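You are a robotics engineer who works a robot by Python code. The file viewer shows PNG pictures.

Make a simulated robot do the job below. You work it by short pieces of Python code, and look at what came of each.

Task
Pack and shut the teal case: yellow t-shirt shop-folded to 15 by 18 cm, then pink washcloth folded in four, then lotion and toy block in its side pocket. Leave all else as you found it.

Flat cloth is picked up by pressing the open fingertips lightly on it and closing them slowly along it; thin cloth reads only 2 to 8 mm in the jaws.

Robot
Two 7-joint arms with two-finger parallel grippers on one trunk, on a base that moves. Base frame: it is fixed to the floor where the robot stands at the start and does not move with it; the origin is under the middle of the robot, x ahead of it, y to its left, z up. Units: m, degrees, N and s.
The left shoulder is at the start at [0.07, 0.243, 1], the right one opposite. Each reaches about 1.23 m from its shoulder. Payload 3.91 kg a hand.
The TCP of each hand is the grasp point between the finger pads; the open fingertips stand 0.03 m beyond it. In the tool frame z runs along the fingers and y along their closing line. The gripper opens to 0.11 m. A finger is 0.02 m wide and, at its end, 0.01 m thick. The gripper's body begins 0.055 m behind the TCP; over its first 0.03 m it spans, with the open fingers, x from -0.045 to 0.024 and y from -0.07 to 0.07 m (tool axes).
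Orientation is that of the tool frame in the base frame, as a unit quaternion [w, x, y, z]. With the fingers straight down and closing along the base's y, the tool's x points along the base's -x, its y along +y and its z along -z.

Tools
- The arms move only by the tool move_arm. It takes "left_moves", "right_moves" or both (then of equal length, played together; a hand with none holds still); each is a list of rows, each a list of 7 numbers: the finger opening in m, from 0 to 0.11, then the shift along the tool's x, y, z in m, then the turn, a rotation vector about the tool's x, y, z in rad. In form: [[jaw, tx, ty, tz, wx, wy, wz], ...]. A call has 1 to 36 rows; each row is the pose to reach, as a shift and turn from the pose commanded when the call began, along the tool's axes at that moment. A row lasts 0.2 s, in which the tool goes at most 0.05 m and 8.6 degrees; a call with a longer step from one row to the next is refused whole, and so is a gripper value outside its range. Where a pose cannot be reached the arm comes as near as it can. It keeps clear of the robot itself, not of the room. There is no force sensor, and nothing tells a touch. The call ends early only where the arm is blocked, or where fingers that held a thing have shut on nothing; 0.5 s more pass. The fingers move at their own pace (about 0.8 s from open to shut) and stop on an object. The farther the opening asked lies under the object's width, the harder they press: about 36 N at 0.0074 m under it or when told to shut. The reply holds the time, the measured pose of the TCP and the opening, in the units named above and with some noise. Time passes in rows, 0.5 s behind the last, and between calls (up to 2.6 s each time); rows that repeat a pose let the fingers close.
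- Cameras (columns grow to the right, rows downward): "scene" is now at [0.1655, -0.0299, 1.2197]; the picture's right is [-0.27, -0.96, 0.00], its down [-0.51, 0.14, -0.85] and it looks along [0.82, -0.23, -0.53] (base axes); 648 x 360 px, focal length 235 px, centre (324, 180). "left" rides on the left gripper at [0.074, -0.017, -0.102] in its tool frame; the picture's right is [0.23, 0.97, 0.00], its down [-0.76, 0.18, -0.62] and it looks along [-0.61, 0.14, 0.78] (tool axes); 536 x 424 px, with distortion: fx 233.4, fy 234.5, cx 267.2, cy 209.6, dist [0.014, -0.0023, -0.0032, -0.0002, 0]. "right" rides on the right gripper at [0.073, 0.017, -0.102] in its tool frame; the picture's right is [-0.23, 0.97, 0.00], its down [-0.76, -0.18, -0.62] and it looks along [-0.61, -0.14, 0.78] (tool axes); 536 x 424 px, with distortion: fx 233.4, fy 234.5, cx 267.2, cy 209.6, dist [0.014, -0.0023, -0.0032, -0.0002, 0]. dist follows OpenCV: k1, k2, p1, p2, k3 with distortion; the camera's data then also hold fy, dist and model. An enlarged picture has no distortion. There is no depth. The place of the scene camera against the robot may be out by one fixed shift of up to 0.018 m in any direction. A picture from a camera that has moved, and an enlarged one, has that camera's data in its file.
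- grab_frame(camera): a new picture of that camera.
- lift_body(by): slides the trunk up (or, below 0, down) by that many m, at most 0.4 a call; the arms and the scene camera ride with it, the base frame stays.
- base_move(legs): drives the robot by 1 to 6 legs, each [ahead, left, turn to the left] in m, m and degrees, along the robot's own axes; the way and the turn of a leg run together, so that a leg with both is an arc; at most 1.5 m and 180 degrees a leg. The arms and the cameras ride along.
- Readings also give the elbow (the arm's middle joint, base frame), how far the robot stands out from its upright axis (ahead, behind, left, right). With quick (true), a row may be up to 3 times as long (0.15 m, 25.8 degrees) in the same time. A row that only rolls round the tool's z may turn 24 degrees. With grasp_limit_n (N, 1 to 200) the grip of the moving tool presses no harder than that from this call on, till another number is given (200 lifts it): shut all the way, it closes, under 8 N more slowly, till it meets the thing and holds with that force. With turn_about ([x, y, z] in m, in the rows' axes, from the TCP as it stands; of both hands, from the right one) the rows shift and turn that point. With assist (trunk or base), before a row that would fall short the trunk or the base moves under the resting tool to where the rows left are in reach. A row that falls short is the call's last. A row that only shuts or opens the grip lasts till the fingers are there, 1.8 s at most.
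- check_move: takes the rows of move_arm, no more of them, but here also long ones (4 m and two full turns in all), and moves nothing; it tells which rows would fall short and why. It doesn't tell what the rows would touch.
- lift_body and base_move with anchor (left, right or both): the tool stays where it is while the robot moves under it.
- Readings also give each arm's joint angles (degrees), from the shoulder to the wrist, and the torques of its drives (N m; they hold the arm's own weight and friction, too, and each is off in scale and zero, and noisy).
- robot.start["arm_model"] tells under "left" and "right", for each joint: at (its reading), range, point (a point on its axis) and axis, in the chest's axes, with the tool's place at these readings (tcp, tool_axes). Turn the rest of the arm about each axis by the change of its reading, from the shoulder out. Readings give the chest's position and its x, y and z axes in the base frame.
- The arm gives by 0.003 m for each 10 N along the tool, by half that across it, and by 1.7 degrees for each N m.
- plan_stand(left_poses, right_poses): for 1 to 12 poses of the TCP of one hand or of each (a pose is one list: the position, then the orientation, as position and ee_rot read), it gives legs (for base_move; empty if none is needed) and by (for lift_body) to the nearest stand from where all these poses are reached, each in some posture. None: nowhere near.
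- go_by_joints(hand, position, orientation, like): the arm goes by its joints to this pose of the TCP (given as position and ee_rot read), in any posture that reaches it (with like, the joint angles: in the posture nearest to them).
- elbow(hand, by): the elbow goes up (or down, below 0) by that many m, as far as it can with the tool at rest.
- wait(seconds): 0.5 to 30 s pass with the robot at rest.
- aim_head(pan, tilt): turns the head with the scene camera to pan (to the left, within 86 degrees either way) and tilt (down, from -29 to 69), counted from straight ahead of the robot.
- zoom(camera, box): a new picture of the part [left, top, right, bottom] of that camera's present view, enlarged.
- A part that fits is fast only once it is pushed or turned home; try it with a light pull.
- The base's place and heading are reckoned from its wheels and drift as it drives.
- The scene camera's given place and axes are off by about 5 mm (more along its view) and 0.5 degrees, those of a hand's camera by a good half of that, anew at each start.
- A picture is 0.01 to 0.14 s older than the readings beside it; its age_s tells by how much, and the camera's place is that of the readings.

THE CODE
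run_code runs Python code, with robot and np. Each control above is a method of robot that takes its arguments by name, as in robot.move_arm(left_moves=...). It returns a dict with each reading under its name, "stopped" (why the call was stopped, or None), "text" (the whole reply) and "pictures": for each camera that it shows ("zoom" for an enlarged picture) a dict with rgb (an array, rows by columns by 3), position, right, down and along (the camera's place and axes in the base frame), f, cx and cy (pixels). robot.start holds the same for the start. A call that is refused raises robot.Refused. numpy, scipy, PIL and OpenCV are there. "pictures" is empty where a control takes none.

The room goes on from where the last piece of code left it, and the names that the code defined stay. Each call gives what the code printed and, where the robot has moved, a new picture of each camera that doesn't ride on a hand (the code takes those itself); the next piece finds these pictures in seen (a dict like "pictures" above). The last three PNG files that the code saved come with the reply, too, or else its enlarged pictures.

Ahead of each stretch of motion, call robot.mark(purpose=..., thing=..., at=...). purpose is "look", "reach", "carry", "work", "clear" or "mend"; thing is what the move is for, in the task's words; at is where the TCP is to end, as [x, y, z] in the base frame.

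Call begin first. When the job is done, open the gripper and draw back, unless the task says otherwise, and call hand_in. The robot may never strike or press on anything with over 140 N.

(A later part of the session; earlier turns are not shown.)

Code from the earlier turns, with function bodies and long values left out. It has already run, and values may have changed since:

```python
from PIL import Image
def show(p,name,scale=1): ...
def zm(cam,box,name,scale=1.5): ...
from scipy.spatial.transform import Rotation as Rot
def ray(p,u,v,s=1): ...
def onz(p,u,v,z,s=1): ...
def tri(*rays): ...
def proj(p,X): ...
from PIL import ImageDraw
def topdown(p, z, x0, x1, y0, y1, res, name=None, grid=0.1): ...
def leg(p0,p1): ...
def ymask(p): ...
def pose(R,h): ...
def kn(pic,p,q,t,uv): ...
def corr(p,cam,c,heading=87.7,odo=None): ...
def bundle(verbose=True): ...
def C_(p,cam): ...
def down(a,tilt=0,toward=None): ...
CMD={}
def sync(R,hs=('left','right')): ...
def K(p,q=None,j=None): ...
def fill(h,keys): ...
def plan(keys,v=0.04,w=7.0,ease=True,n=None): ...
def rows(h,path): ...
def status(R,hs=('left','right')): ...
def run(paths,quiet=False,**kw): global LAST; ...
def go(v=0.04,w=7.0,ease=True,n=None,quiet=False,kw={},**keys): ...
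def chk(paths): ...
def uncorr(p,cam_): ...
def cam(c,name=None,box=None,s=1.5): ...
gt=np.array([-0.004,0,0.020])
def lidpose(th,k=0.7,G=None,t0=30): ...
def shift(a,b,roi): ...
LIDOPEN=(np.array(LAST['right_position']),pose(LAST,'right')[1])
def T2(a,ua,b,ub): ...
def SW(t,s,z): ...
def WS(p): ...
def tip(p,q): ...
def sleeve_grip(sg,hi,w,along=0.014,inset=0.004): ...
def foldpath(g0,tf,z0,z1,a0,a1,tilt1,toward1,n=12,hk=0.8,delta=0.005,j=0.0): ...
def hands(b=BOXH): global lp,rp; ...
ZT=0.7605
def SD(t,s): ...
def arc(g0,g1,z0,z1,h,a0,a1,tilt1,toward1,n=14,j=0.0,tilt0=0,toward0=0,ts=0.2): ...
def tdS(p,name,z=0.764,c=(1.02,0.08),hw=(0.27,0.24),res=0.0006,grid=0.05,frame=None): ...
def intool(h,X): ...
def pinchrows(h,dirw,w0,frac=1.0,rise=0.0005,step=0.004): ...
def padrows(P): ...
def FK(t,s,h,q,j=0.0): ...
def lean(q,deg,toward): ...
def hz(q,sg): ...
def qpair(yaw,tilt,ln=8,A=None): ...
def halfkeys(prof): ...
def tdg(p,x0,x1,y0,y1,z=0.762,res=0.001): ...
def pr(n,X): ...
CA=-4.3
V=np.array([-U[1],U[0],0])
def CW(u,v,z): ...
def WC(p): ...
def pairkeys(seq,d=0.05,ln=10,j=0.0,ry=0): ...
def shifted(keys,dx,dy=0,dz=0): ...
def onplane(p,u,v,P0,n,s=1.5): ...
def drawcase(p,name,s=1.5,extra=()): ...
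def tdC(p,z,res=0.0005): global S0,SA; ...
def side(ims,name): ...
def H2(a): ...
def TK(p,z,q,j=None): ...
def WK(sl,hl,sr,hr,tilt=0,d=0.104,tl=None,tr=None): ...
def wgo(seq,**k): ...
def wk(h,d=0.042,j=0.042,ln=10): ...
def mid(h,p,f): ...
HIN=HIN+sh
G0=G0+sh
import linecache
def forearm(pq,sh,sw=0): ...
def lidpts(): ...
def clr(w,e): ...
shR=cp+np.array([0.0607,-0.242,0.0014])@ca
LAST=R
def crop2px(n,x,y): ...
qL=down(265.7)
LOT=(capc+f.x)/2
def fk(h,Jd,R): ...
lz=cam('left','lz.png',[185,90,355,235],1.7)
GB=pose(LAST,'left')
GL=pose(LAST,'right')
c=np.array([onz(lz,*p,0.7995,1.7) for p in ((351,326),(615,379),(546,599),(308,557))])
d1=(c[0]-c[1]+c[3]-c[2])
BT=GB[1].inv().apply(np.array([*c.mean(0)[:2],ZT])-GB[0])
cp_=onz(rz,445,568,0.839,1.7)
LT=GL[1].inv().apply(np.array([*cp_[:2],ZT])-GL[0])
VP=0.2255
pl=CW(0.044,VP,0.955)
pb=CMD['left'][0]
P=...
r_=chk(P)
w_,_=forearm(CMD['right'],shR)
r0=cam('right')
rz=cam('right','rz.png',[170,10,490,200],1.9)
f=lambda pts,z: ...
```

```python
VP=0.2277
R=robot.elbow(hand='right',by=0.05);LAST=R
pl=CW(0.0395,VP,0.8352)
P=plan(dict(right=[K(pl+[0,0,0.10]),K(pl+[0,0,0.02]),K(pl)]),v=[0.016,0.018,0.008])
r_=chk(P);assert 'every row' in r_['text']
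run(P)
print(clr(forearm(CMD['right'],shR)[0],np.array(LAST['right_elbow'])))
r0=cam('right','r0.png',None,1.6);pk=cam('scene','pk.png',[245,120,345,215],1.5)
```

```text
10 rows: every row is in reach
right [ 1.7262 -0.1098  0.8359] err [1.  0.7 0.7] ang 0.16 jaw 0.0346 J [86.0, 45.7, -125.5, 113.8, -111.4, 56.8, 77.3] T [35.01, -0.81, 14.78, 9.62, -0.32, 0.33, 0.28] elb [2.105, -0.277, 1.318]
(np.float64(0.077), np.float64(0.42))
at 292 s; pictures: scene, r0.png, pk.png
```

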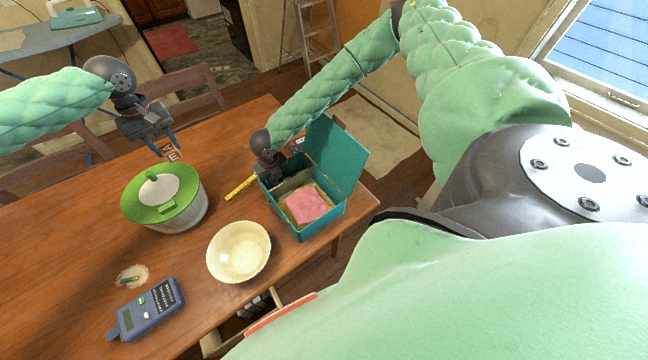

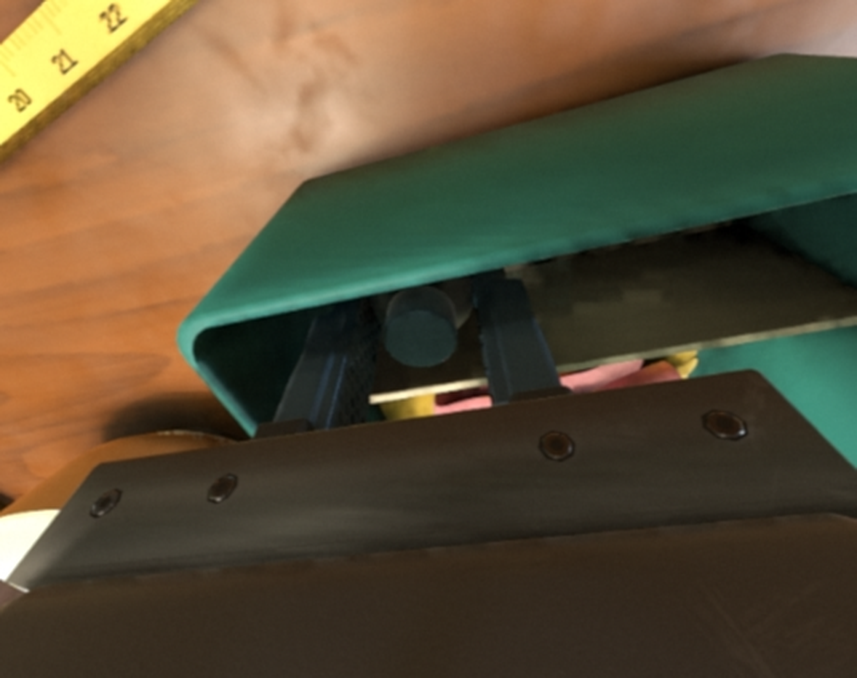

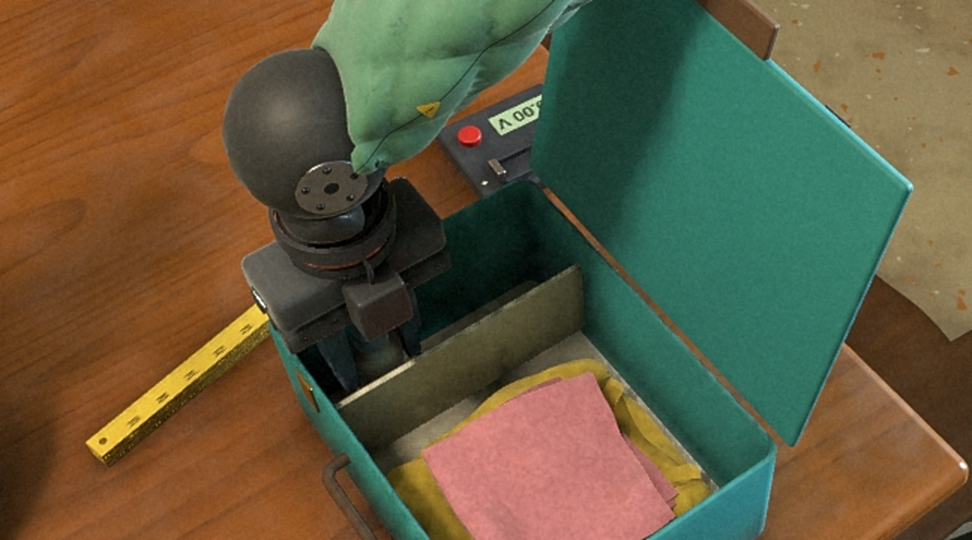

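```python
print(LIDOPEN[0] if isinstance(LIDOPEN,tuple) else LIDOPEN, lidpose(103)[0],gt,WC(G0),WC(HIN))
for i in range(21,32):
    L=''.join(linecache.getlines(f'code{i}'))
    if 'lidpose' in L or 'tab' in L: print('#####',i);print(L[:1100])
```

```text
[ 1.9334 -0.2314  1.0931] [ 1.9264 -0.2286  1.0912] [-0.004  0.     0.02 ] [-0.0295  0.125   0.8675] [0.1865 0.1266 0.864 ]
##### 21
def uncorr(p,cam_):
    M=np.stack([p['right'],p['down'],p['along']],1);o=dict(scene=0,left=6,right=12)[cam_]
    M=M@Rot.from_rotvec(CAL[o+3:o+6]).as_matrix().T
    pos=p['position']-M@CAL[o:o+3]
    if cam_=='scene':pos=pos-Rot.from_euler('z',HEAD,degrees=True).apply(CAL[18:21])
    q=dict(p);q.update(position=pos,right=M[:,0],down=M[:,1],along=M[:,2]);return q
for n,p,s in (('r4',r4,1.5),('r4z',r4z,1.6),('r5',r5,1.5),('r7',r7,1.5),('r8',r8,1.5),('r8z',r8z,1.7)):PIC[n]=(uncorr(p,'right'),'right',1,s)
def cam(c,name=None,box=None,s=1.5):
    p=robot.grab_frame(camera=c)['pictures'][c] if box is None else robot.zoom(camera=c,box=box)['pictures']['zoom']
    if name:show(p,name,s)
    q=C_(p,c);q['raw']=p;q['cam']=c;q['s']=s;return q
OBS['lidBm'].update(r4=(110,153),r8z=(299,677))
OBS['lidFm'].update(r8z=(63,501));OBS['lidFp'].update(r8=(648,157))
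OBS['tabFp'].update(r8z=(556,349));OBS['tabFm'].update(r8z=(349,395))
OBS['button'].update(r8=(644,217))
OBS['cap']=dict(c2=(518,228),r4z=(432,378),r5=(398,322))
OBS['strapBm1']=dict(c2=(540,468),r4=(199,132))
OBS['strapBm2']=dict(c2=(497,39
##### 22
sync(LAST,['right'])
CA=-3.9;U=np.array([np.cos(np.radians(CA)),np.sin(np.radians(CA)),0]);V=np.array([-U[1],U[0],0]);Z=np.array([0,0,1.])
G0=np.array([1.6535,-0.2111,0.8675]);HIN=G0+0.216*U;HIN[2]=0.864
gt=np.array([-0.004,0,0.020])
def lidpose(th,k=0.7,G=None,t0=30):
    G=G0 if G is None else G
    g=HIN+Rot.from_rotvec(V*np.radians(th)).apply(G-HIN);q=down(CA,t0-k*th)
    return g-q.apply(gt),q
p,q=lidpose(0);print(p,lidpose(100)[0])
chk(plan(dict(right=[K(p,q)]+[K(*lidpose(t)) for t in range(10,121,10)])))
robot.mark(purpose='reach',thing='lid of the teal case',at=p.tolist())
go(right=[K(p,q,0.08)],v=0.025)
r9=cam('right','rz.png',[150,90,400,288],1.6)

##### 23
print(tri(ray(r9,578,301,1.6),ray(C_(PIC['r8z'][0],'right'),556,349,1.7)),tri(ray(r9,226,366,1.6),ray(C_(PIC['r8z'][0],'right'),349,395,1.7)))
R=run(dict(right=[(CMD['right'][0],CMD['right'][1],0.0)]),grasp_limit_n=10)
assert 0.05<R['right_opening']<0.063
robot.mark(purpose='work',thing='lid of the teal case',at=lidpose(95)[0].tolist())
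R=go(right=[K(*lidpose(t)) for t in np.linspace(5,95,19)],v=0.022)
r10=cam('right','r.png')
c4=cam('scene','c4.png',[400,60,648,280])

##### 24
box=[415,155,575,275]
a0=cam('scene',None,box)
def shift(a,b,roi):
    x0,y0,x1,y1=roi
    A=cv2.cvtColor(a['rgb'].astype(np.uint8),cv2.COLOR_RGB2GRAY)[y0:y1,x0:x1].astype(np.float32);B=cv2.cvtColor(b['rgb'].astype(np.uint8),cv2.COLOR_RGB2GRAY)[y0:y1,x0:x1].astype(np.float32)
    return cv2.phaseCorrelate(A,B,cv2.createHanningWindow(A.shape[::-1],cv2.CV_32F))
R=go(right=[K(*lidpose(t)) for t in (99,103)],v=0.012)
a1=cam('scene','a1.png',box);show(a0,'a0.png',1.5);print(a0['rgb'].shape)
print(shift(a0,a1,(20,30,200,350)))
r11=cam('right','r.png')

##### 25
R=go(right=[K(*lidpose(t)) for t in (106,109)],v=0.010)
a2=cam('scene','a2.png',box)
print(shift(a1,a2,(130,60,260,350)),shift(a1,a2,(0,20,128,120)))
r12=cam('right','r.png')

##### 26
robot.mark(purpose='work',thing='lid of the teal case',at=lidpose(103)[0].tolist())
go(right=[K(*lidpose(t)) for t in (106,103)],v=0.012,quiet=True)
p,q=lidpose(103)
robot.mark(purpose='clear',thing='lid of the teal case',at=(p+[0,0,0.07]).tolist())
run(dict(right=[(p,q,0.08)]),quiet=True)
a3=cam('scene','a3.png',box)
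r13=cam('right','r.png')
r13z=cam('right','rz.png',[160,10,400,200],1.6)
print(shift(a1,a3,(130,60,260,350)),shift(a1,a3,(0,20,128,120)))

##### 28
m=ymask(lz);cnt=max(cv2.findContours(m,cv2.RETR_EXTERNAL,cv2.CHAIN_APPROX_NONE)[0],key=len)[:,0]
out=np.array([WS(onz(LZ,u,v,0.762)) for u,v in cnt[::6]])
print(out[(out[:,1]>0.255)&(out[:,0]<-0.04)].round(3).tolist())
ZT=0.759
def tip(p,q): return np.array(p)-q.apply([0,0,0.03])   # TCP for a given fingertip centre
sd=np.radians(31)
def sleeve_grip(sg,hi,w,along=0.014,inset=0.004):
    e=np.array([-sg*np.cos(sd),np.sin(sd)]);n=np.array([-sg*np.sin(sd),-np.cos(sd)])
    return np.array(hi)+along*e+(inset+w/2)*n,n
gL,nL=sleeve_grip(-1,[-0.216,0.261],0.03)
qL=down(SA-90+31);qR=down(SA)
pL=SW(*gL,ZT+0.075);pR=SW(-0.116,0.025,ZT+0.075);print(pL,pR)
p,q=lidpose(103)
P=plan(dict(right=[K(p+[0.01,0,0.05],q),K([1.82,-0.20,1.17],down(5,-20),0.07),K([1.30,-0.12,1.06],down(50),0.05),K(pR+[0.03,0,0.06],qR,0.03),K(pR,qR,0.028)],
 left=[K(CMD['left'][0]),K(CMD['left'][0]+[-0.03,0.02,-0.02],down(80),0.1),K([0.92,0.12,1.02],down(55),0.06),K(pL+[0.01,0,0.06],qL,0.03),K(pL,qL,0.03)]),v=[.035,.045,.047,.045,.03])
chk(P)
at 292 s; pictures: none, as the robot has not moved
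```

```python
robot.mark(purpose='clear',thing='lotion',at=(pl+[0,0,0.12]).tolist())
pl2=pl-[0,0,0.0012]
run(dict(right=[(pl2,qL,0.0),(pl2,qL,0.046),(pl2,qL,0.047),(pl2+[0,0,0.006],qL,0.047),(pl2+[0,0,0.022],qL,0.047),(pl2+[0,0,0.045],qL,0.047),(pl2+[0,0,0.075],qL,0.047)]),quiet=True)
r0=cam('right','r0.png',None,1.6)
qB2=down(85.2,6,265.2);pbk=CW(0.111,VP,0.7655)-qB2.apply(BT);print(pbk,WC(pbk))
pT,qT=lidpose(103);hov=pT-qT.apply([0,0,0.06])
P=plan(dict(right=[K(pl+[0.0,-0.005,0.15],None,0.05),K([1.77,-0.15,1.13],down(295,8,176),0.07),K([1.88,-0.20,1.20],down(330,25,176),0.085),K(hov,qT,0.085)],
            left=[K([1.505,0.035,1.06]),K([1.55,-0.01,1.05]),K([1.69,-0.085,1.02]),K(pbk+[0,0,0.125],qB2)]),v=0.04,w=7.5)
r_=chk(P)
for i in range(0,len(P['left']),2): print(i,P['left'][i][0].round(3),P['right'][i][0].round(3),np.linalg.norm(P['left'][i][0]-P['right'][i][0]).round(3))
```

```text
[ 1.7969 -0.1114  0.8182] [0.1111 0.2322 0.8182]
17 rows: every row is in reach
0 [1.5  0.04 1.06] [ 1.725 -0.111  0.929] 0.301
2 [1.508 0.032 1.06 ] [ 1.726 -0.118  1.006] 0.271
4 [1.527 0.011 1.055] [ 1.747 -0.135  1.084] 0.265
6 [ 1.557 -0.015  1.049] [ 1.776 -0.154  1.138] 0.274
8 [ 1.606 -0.046  1.04 ] [ 1.815 -0.173  1.174] 0.279
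10 [ 1.665 -0.076  1.027] [ 1.861 -0.192  1.197] 0.284
12 [ 1.719 -0.094  1.007] [ 1.903 -0.209  1.195] 0.287
14 [ 1.769 -0.107  0.969] [ 1.944 -0.224  1.163] 0.286
16 [ 1.797 -0.111  0.943] [ 1.967 -0.232  1.136] 0.283
at 294 s; pictures: scene, r0.png
```

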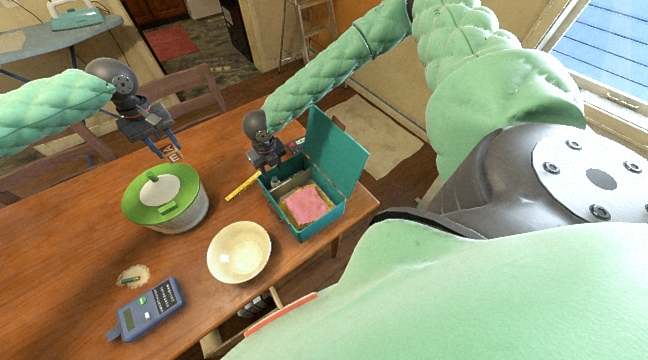

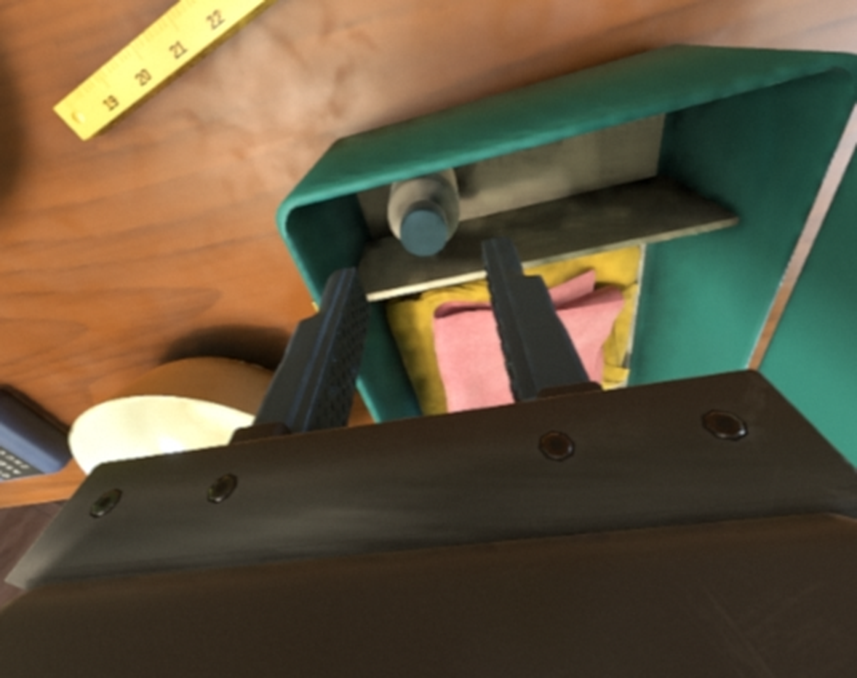

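```python
print('cap',WC(onz(r0,424,230,0.843,1.6)))
robot.mark(purpose='carry',thing='toy block',at=pbk.tolist())
run(P)
l0=cam('left');drawcase(l0,'l0.png',2,extra=[[CW(-.007,.2575,.8635),CW(.184,.2575,.8635)]])
r0=cam('right','r0.png',None,1.8)
```

```text
cap [0.0409 0.2296 0.843 ]
right [ 1.9673 -0.232   1.136 ] err [ 0.8 -0.4  0.3] ang 0.28 jaw 0.0856 J [108.3, 98.2, -116.8, 124.4, -57.6, 66.3, -71.7] T [7.96, -14.34, 17.21, 7.22, 0.28, 0.18, 0.27] elb [2.259, -0.718, 1.339]
left [ 1.7978 -0.1113  0.9431] err [ 0.9  0.1 -0.1] ang 0.25 jaw 0.0392 J [74.0, 0.0, -97.2, 87.3, 80.0, -82.4, 86.6] T [39.72, -8.87, 12.88, 1.22, 0.12, -0.22, 0.52] elb [1.298, -0.117, 1.215]
at 298 s; pictures: scene, l0.png, r0.png
```

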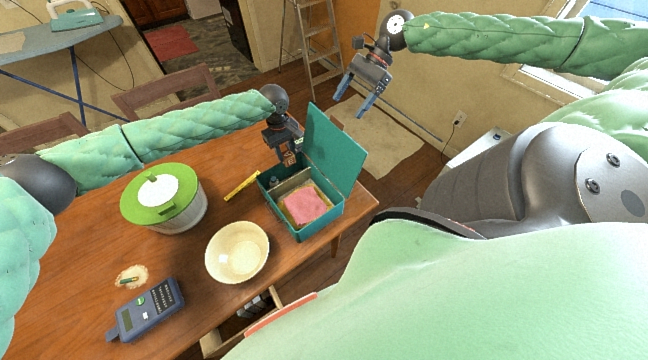

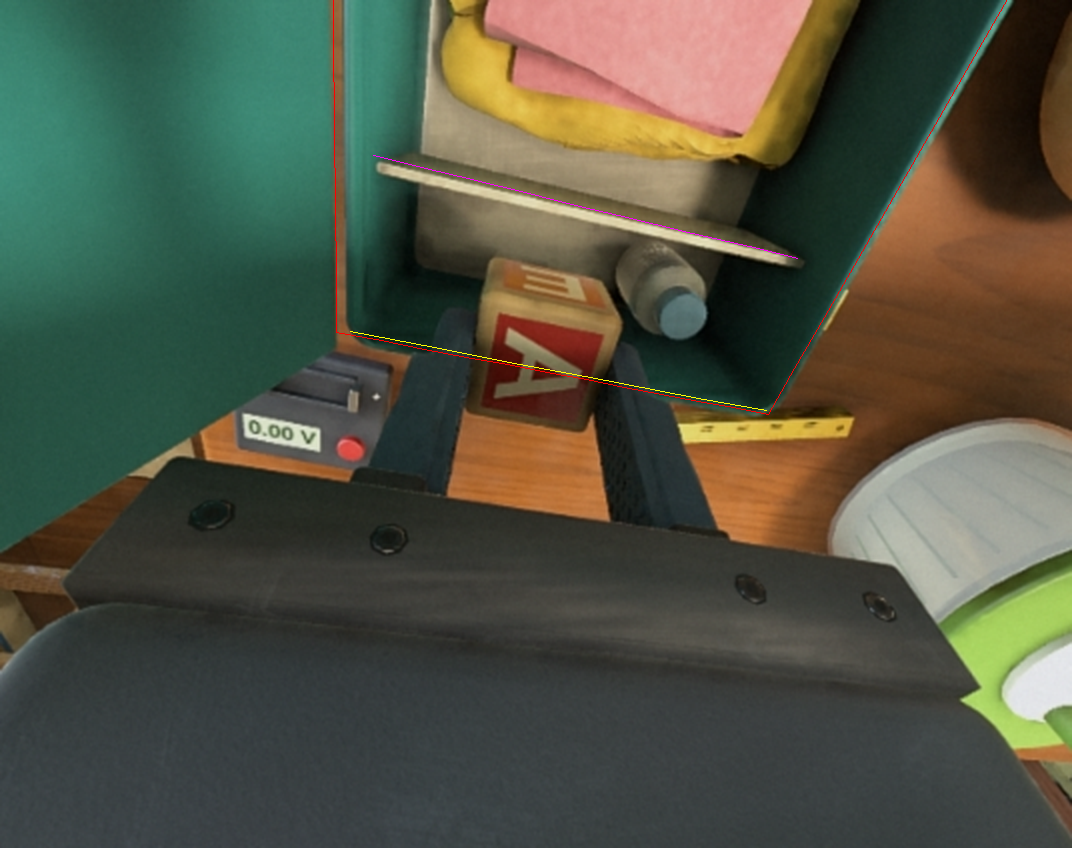

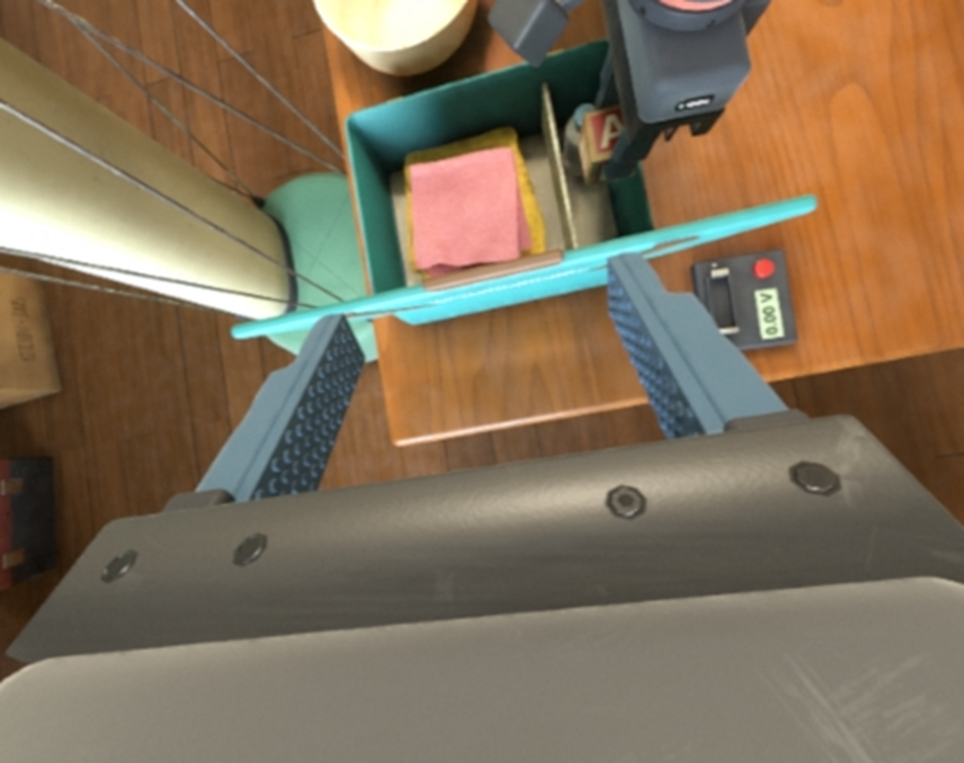

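```python
print('cap',WC(onz(l0,683,316,0.843,2)),'div',WC(onz(l0,380,173,0.833,2)),WC(onz(l0,800,266,0.833,2)),'far',WC(onz(l0,400,348,0.8635,2)),WC(onz(l0,700,402,0.8635,2)))
pbk=CW(0.110,VP+0.0005,0.7650)-qB2.apply(BT)
P=plan(dict(left=[K(pbk+[0,0,0.10]),K(pbk+[0,0,0.02]),K(pbk)]),v=[0.012,0.014,0.008])
r_=chk(P);assert 'every row' in r_['text']
run(P)
l0=cam('left','l0.png',None,1.6);rz=cam('right','rz.png',[260,0,420,140],1.6)
```

```text
cap [0.041  0.2278 0.843 ] div [0.1818 0.2003 0.833 ] [-0.0071  0.1974  0.833 ] far [0.1635 0.2607 0.8635] [0.0259 0.2593 0.8635]
12 rows: every row is in reach
left [ 1.7966 -0.1108  0.8177] err [ 0.7  0.  -0. ] ang 0.25 jaw 0.0392 J [66.9, -1.7, -101.8, 79.4, 74.3, -76.0, 82.7] T [37.72, -11.24, 11.65, 2.67, 0.23, -0.22, 0.51] elb [1.312, -0.143, 1.15]
at 301 s; pictures: scene, l0.png, rz.png
```

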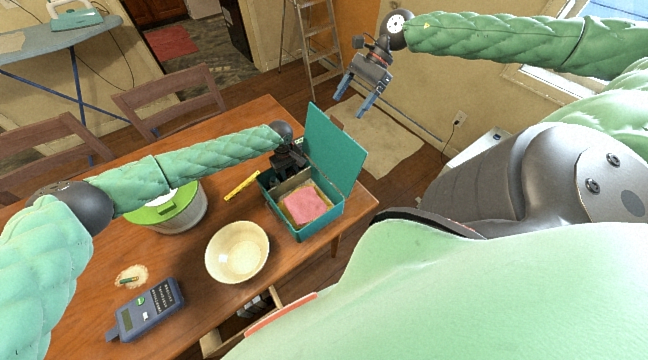

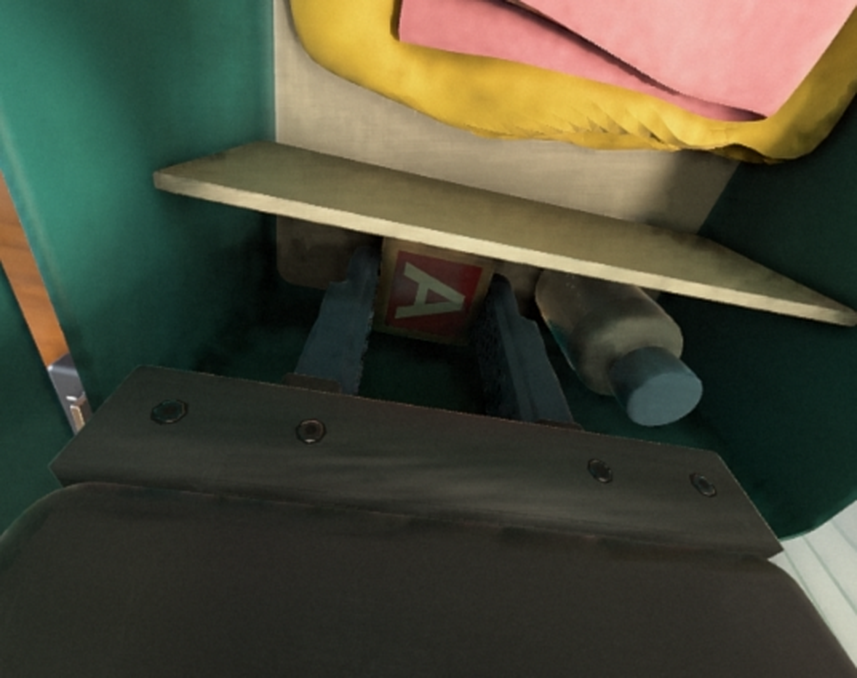

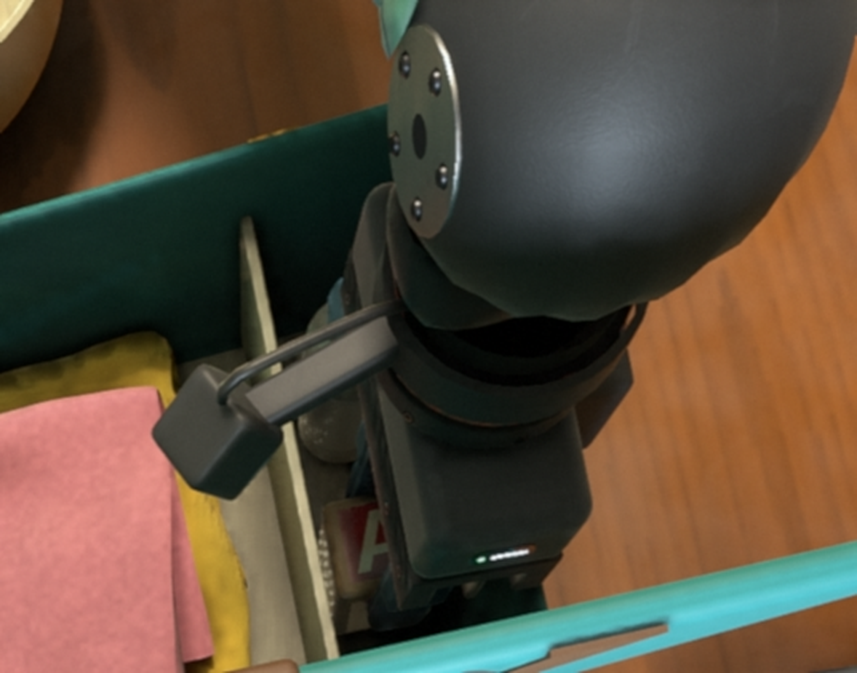

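```python
robot.mark(purpose='clear',thing='toy block',at=[1.25,-0.13,1.06])
p2=pbk-[0,0,0.001]
run(dict(left=[(p2,qB2,0.0),(p2,qB2,0.051),(p2,qB2,0.052),(p2+[0,0,0.006],qB2,0.052),(p2+[0,0,0.02],qB2,0.052),(p2+[0,0,0.042],qB2,0.052),(p2+[0,0,0.07],qB2,0.052),(p2+[0,0,0.10],qB2,0.052),(p2+[-0.005,0,0.13],qB2,0.06)]),quiet=True)
lin=cam('left','l0.png',None,1.8)
P=plan(dict(left=[K([1.72,-0.11,1.01],None,0.08),K([1.50,-0.12,1.06],down(80),0.1),K([1.25,-0.13,1.06],down(70),0.1)]),v=0.047)
r_=chk(P)
```

```text
14 rows: every row is in reach
at 303 s; pictures: scene, l0.png
```

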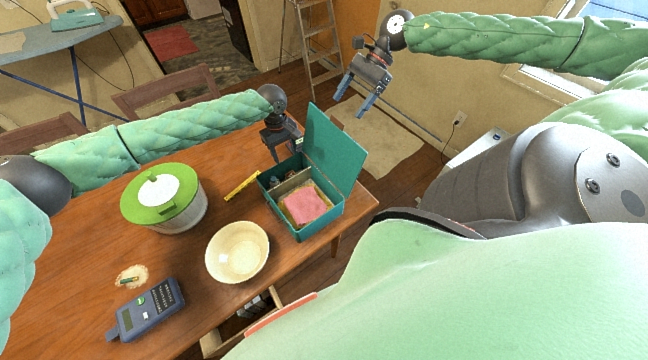

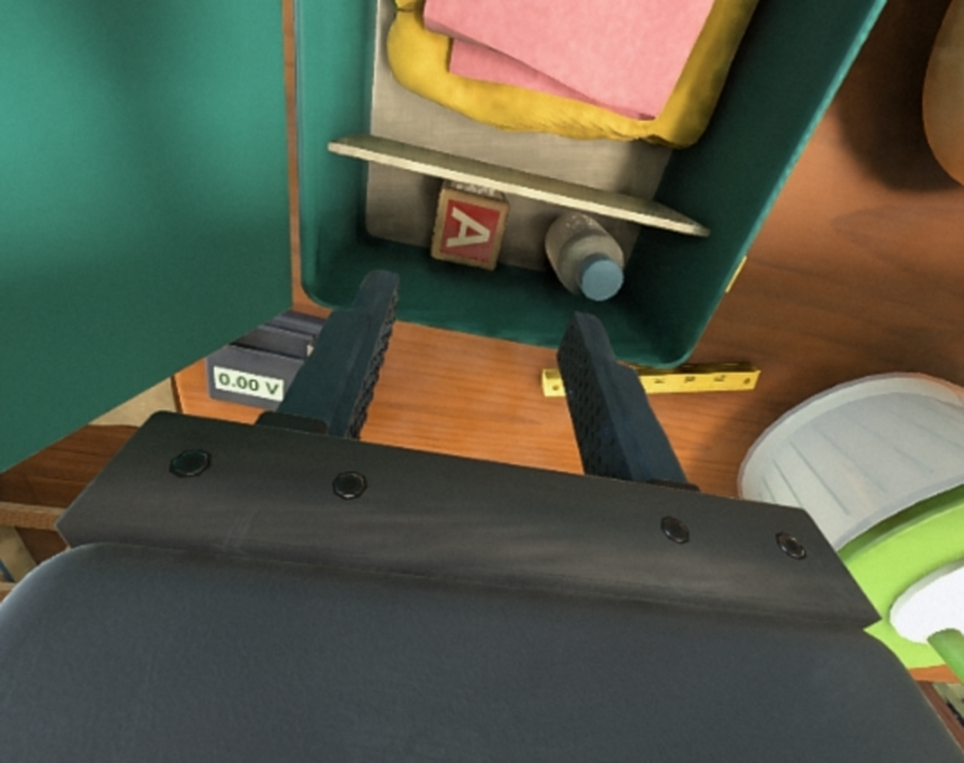

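```python
rz=cam('right',None,[110,70,480,260],1.9)
I=Image.fromarray(rz['rgb'].astype(np.uint8));I=I.resize((int(I.width*1.9),int(I.height*1.9)),Image.LANCZOS);d=ImageDraw.Draw(I)
def rotl(X,th): return HIN+Rot.from_rotvec(V*np.radians(th)).apply(X-HIN)
for th,col in ((100,(255,0,0)),(104,(255,255,0))):
    for X in (G0+V*0.029,G0-V*0.029,G0,CW(-0.009,-0.008,0.8675),CW(-0.009,0.261,0.8675)):
        u=(proj(rz,rotl(X,th)[None])[0]+.5)*1.9-.5;d.ellipse([u[0]-2,u[1]-2,u[0]+2,u[1]+2],fill=col)
I.save('rz.png')
rt=cam('right','rt.png',[220,120,330,180],1.8)
st=cam('scene','st.png',[295,90,385,180],1.5)
Pc=plan(dict(right=[K(pT,qT)]+[K(*lidpose(t)) for t in np.linspace(98,0,20)]),v=0.022);chk(Pc)
```

```text
23 rows: right hand would fall short: row 23 (row 23: the arm would meet the other arm; short by 0.004 m and 1.0 degrees; the last pose is in reach with the trunk moved by -0.05 m; with assist the robot looks for a place from which the rows are in reach)
at 303 s; pictures: scene, rz.png, rt.png, st.png
```

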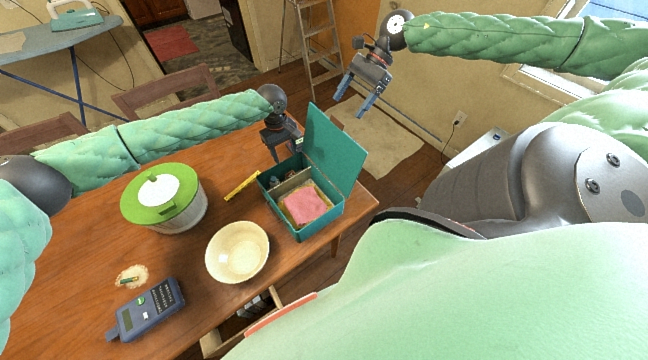

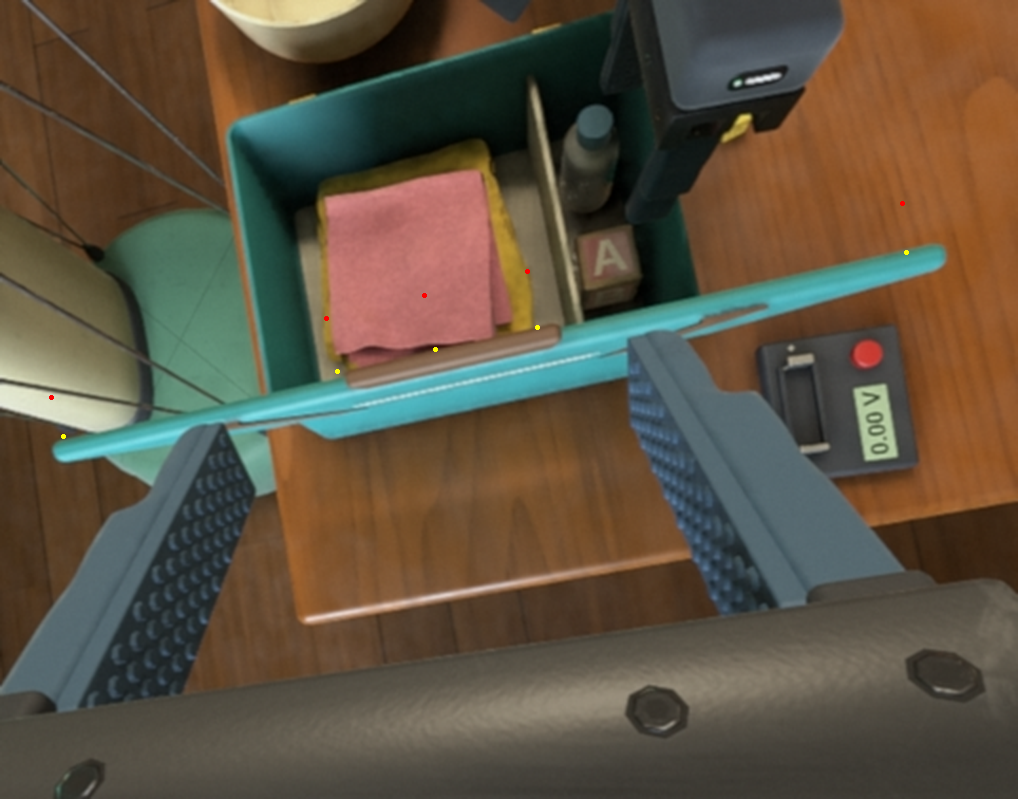

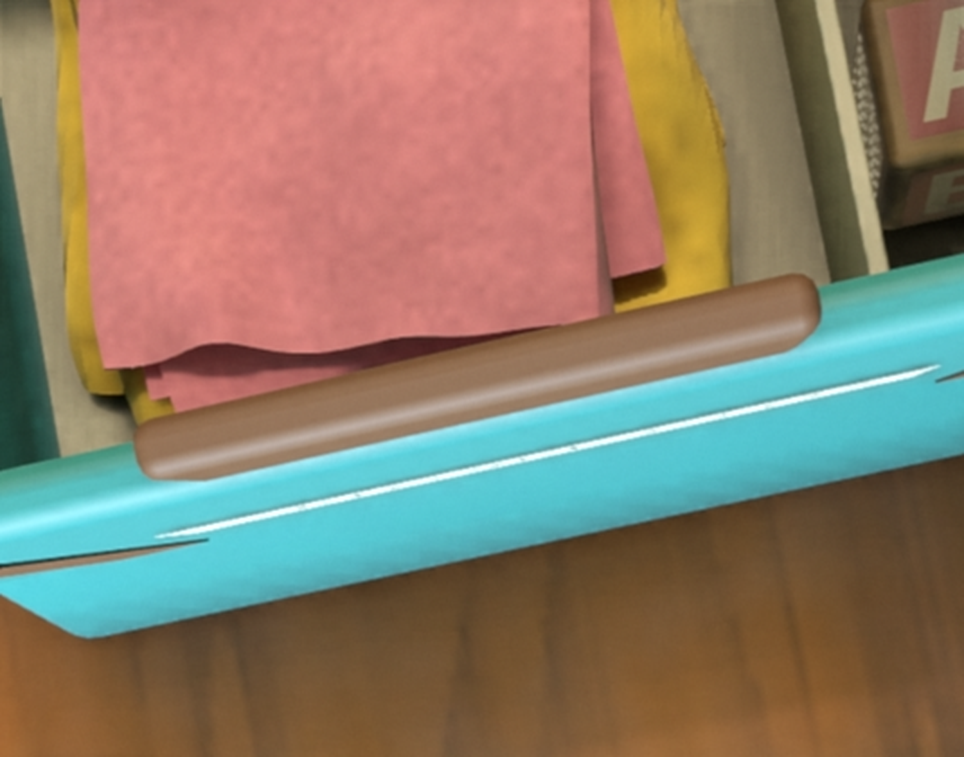

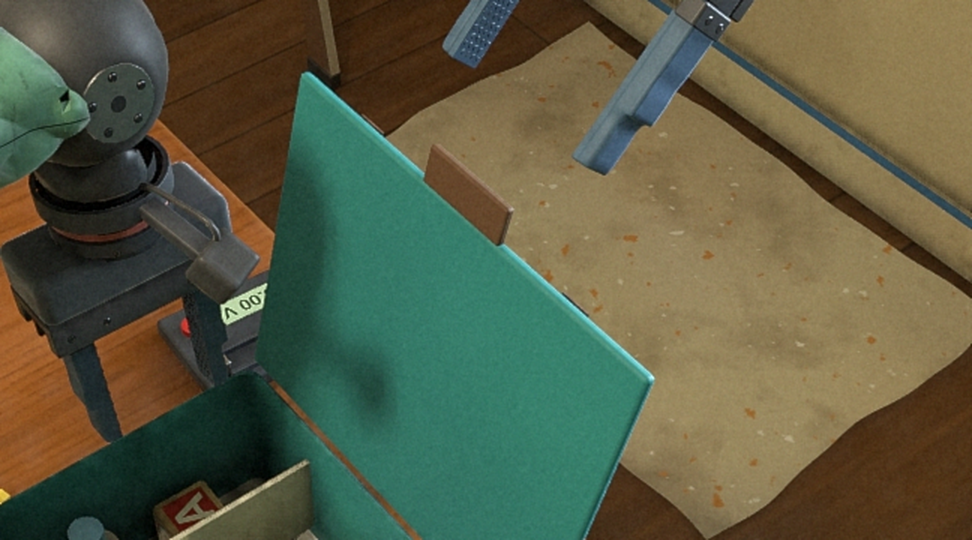

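```python
o,da=ray(rt,134,447,1.8);o,db=ray(rt,821,307,1.8)
def ends(z):return o+da*(z-o[2])/da[2],o+db*(z-o[2])/db[2]
for z in (1.075,1.08,1.085,1.09):
    a,b=ends(z);print(z,round(np.linalg.norm(a-b),4),WC(a).round(4),WC(b).round(4))
print('model grip pt at 103',WC(rotl(G0,103)))
for z in (1.05,1.06):print('lid corners',WC(onz(rz,53,452,z,1.9)).round(4),WC(onz(rz,946,256,z,1.9)).round(4))
print('front rim',[WC(onz(rz,*p,0.8635,1.9)).round(4) for p in ((240,119),(420,68),(610,15))],'near rim',[WC(onz(rz,*p,0.8635,1.9)).round(4) for p in ((227,140),(262,390))])
```

```text
1.075 0.0616 [0.2457 0.0985 1.075 ] [0.2465 0.1601 1.075 ]
1.08 0.0599 [0.2473 0.0997 1.08  ] [0.2481 0.1595 1.08  ]
1.085 0.0581 [0.249  0.1009 1.085 ] [0.2497 0.159  1.085 ]
1.09 0.0564 [0.2506 0.1021 1.09  ] [0.2513 0.1585 1.09  ]
model grip pt at 103 [0.2385 0.125  1.0737]
lid corners [ 0.2408 -0.0147  1.05  ] [0.2396 0.2725 1.05  ]
lid corners [ 0.2439 -0.007   1.06  ] [0.2428 0.266  1.06  ]
front rim [array([-0.0099,  0.0053,  0.8635]), array([-0.0101,  0.1272,  0.8635]), array([-0.0098,  0.2458,  0.8635])] near rim [array([ 0.0018, -0.0057,  0.8635]), array([ 0.1716, -0.0079,  0.8635])]
at 303 s; pictures: none, as the robot has not moved
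```

```python
HIN=CW(0.1895,0.1296,0.864);G0=CW(-0.0285,0.1296,0.8675)
pT,qT=lidpose(104);print(pT)
h0=CMD['right'][0];h1=pT-qT.apply([0,0,0.04])
P=plan(dict(left=[K([1.72,-0.11,1.01],None,0.08),K([1.50,-0.12,1.06],down(80),0.1),K([1.25,-0.13,1.06],down(70),0.1)],
            right=[K((h0+h1)/2,qT,0.085),K(h1,qT,0.085),K(pT,qT,0.08)]),v=0.047)
r_=chk(P);assert 'every row' in r_['text']
robot.mark(purpose='reach',thing='lid of the teal case',at=pT.tolist())
run(P)
rt=cam('right','rt.png',[130,90,410,290],1.8)
Pc=plan(dict(right=[K(*lidpose(t),0.0) for t in np.linspace(99,0,20)]),v=0.022);chk(Pc)
```

```text
[ 1.934  -0.2246  1.0921]
14 rows: every row is in reach
left [ 1.2509 -0.1299  1.0598] err [ 0.9  0.1 -0.2] ang 0.34 jaw 0.1002 J [83.2, 61.7, -97.1, 129.8, 79.0, -81.9, 51.6] T [25.37, -2.14, 10.12, -0.9, 0.14, -0.43, 0.6] elb [0.792, -0.326, 1.33]
right [ 1.9354 -0.2249  1.0926] err [ 1.4 -0.3  0.5] ang 0.2 jaw 0.0797 J [105.0, 94.7, -120.5, 124.4, -58.4, 58.7, -73.4] T [9.95, -11.57, 16.33, 8.29, 0.28, 0.22, 0.27] elb [2.262, -0.688, 1.347]
21 rows: every row is in reach
at 307 s; pictures: scene, rt.png
```

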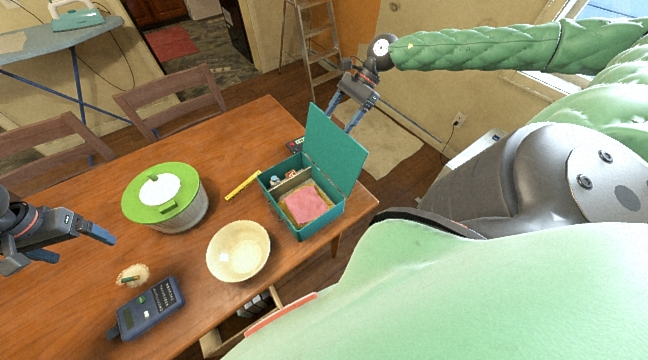

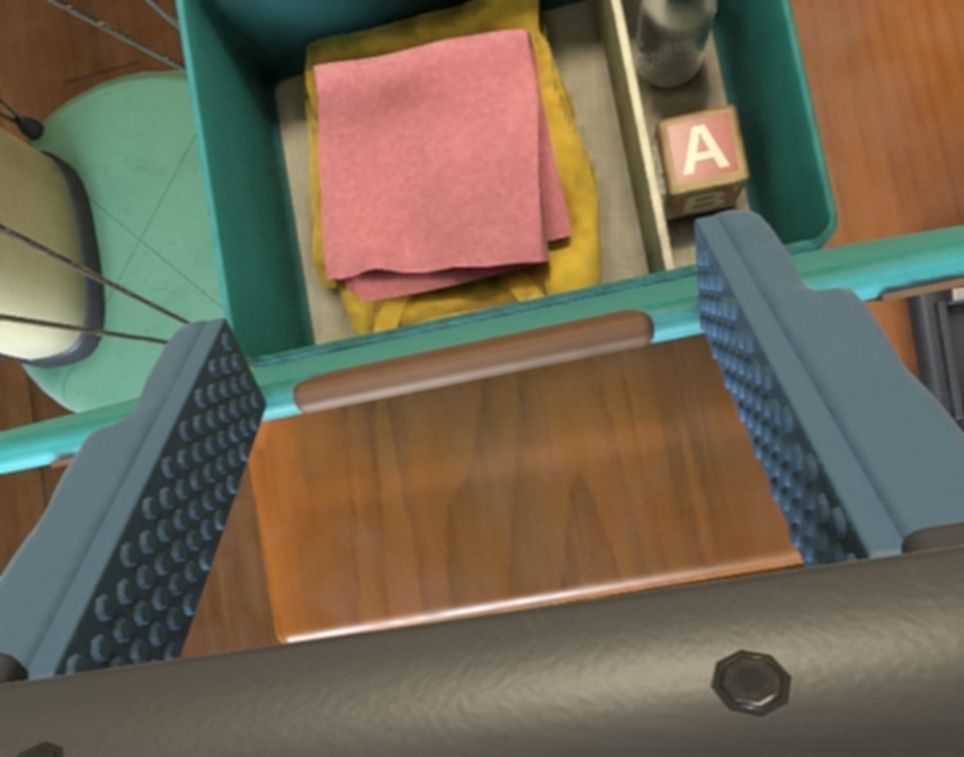

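```python
R=run(dict(right=[(CMD['right'][0],CMD['right'][1],0.0)]),grasp_limit_n=10)
assert 0.055<R['right_opening']<0.063
robot.mark(purpose='work',thing='lid of the teal case',at=lidpose(0)[0].tolist())
ths=np.r_[np.linspace(99,9,19),5,2,0]
Pc=plan(dict(right=[K(*lidpose(t),0.0) for t in ths]),v=[0.022]*19+[0.016,0.012,0.008])
run(Pc)
rt=cam('right','rt.png',None,1.8);st=cam('scene','st.png',[220,140,370,260],1.5)
```

```text
right [ 1.9353 -0.2246  1.0927] err [1.3 0.  0.6] ang 0.29 jaw 0.0597 J [104.8, 94.6, -120.3, 124.4, -58.3, 58.7, -73.5] T [8.18, -12.45, 14.86, 8.42, 0.4, 0.61, 0.2] elb [2.262, -0.688, 1.348]
right [ 1.6356 -0.2018  0.885 ] err [-1.   0.5  2.2] ang 0.3 jaw 0.0599 J [88.4, 26.3, -128.6, 120.8, -107.8, 87.0, 12.0] T [35.84, -1.92, 12.35, 9.5, -0.39, 0.4, 0.3] elb [1.958, -0.17, 1.333]
at 313 s; pictures: scene, rt.png, st.png
```

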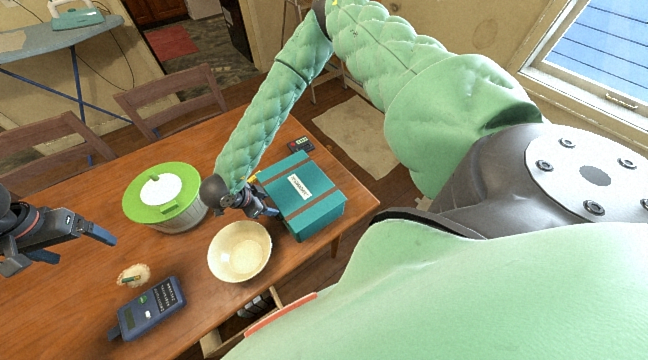

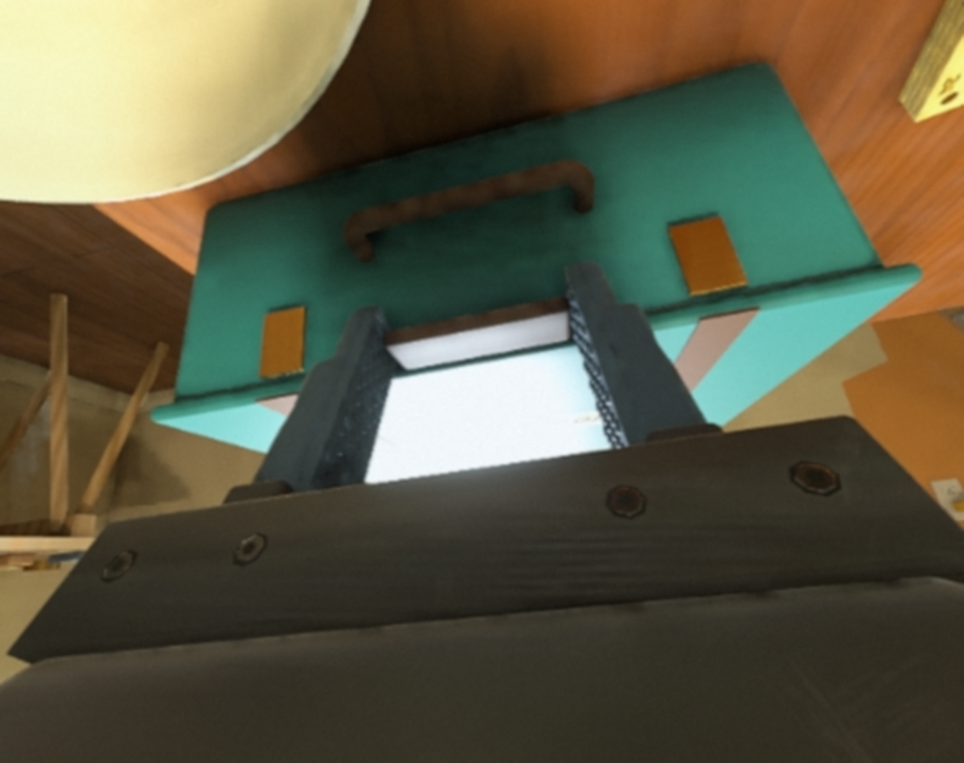

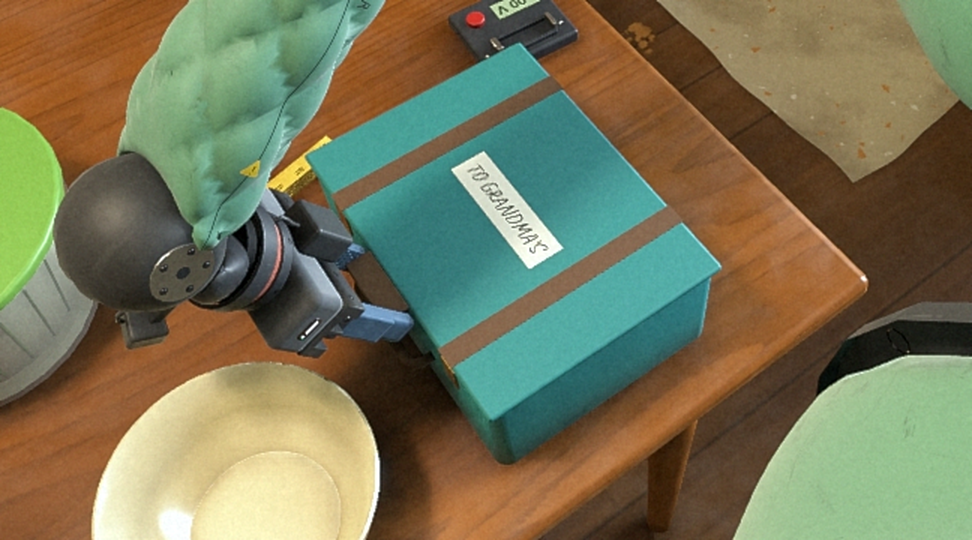

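```python
p,q,_=CMD['right']
robot.mark(purpose='clear',thing='lid of the teal case',at=[1.60,-0.22,1.08])
run(dict(right=[(p+[0,0,0.001],q,0.085)]),quiet=True)
a_=cam('right','a.png',[60,60,530,290],1.9)
P=plan(dict(right=[K(p-q.apply([0,0,0.05]),q,0.09),K([1.595,-0.21,1.00],down(CA,20),0.1),K([1.59,-0.22,1.09],down(CA,12),0.1)]),v=[0.025,0.04,0.04])
r_=chk(P);assert 'every row' in r_['text']
run(P)
b_=cam('right','b.png',None,1.8);st=cam('scene','st.png',[240,140,370,250],1.5)
```

```text
8 rows: every row is in reach
right [ 1.5913 -0.2205  1.0908] err [ 1.3 -0.5  0.8] ang 0.37 jaw 0.0999 J [100.7, 35.3, -113.3, 135.0, -94.4, 84.0, 10.3] T [33.59, -4.42, 14.25, 6.22, -0.15, 0.62, 0.28] elb [2.026, -0.214, 1.44]
at 317 s; pictures: scene, a.png, b.png, st.png
```

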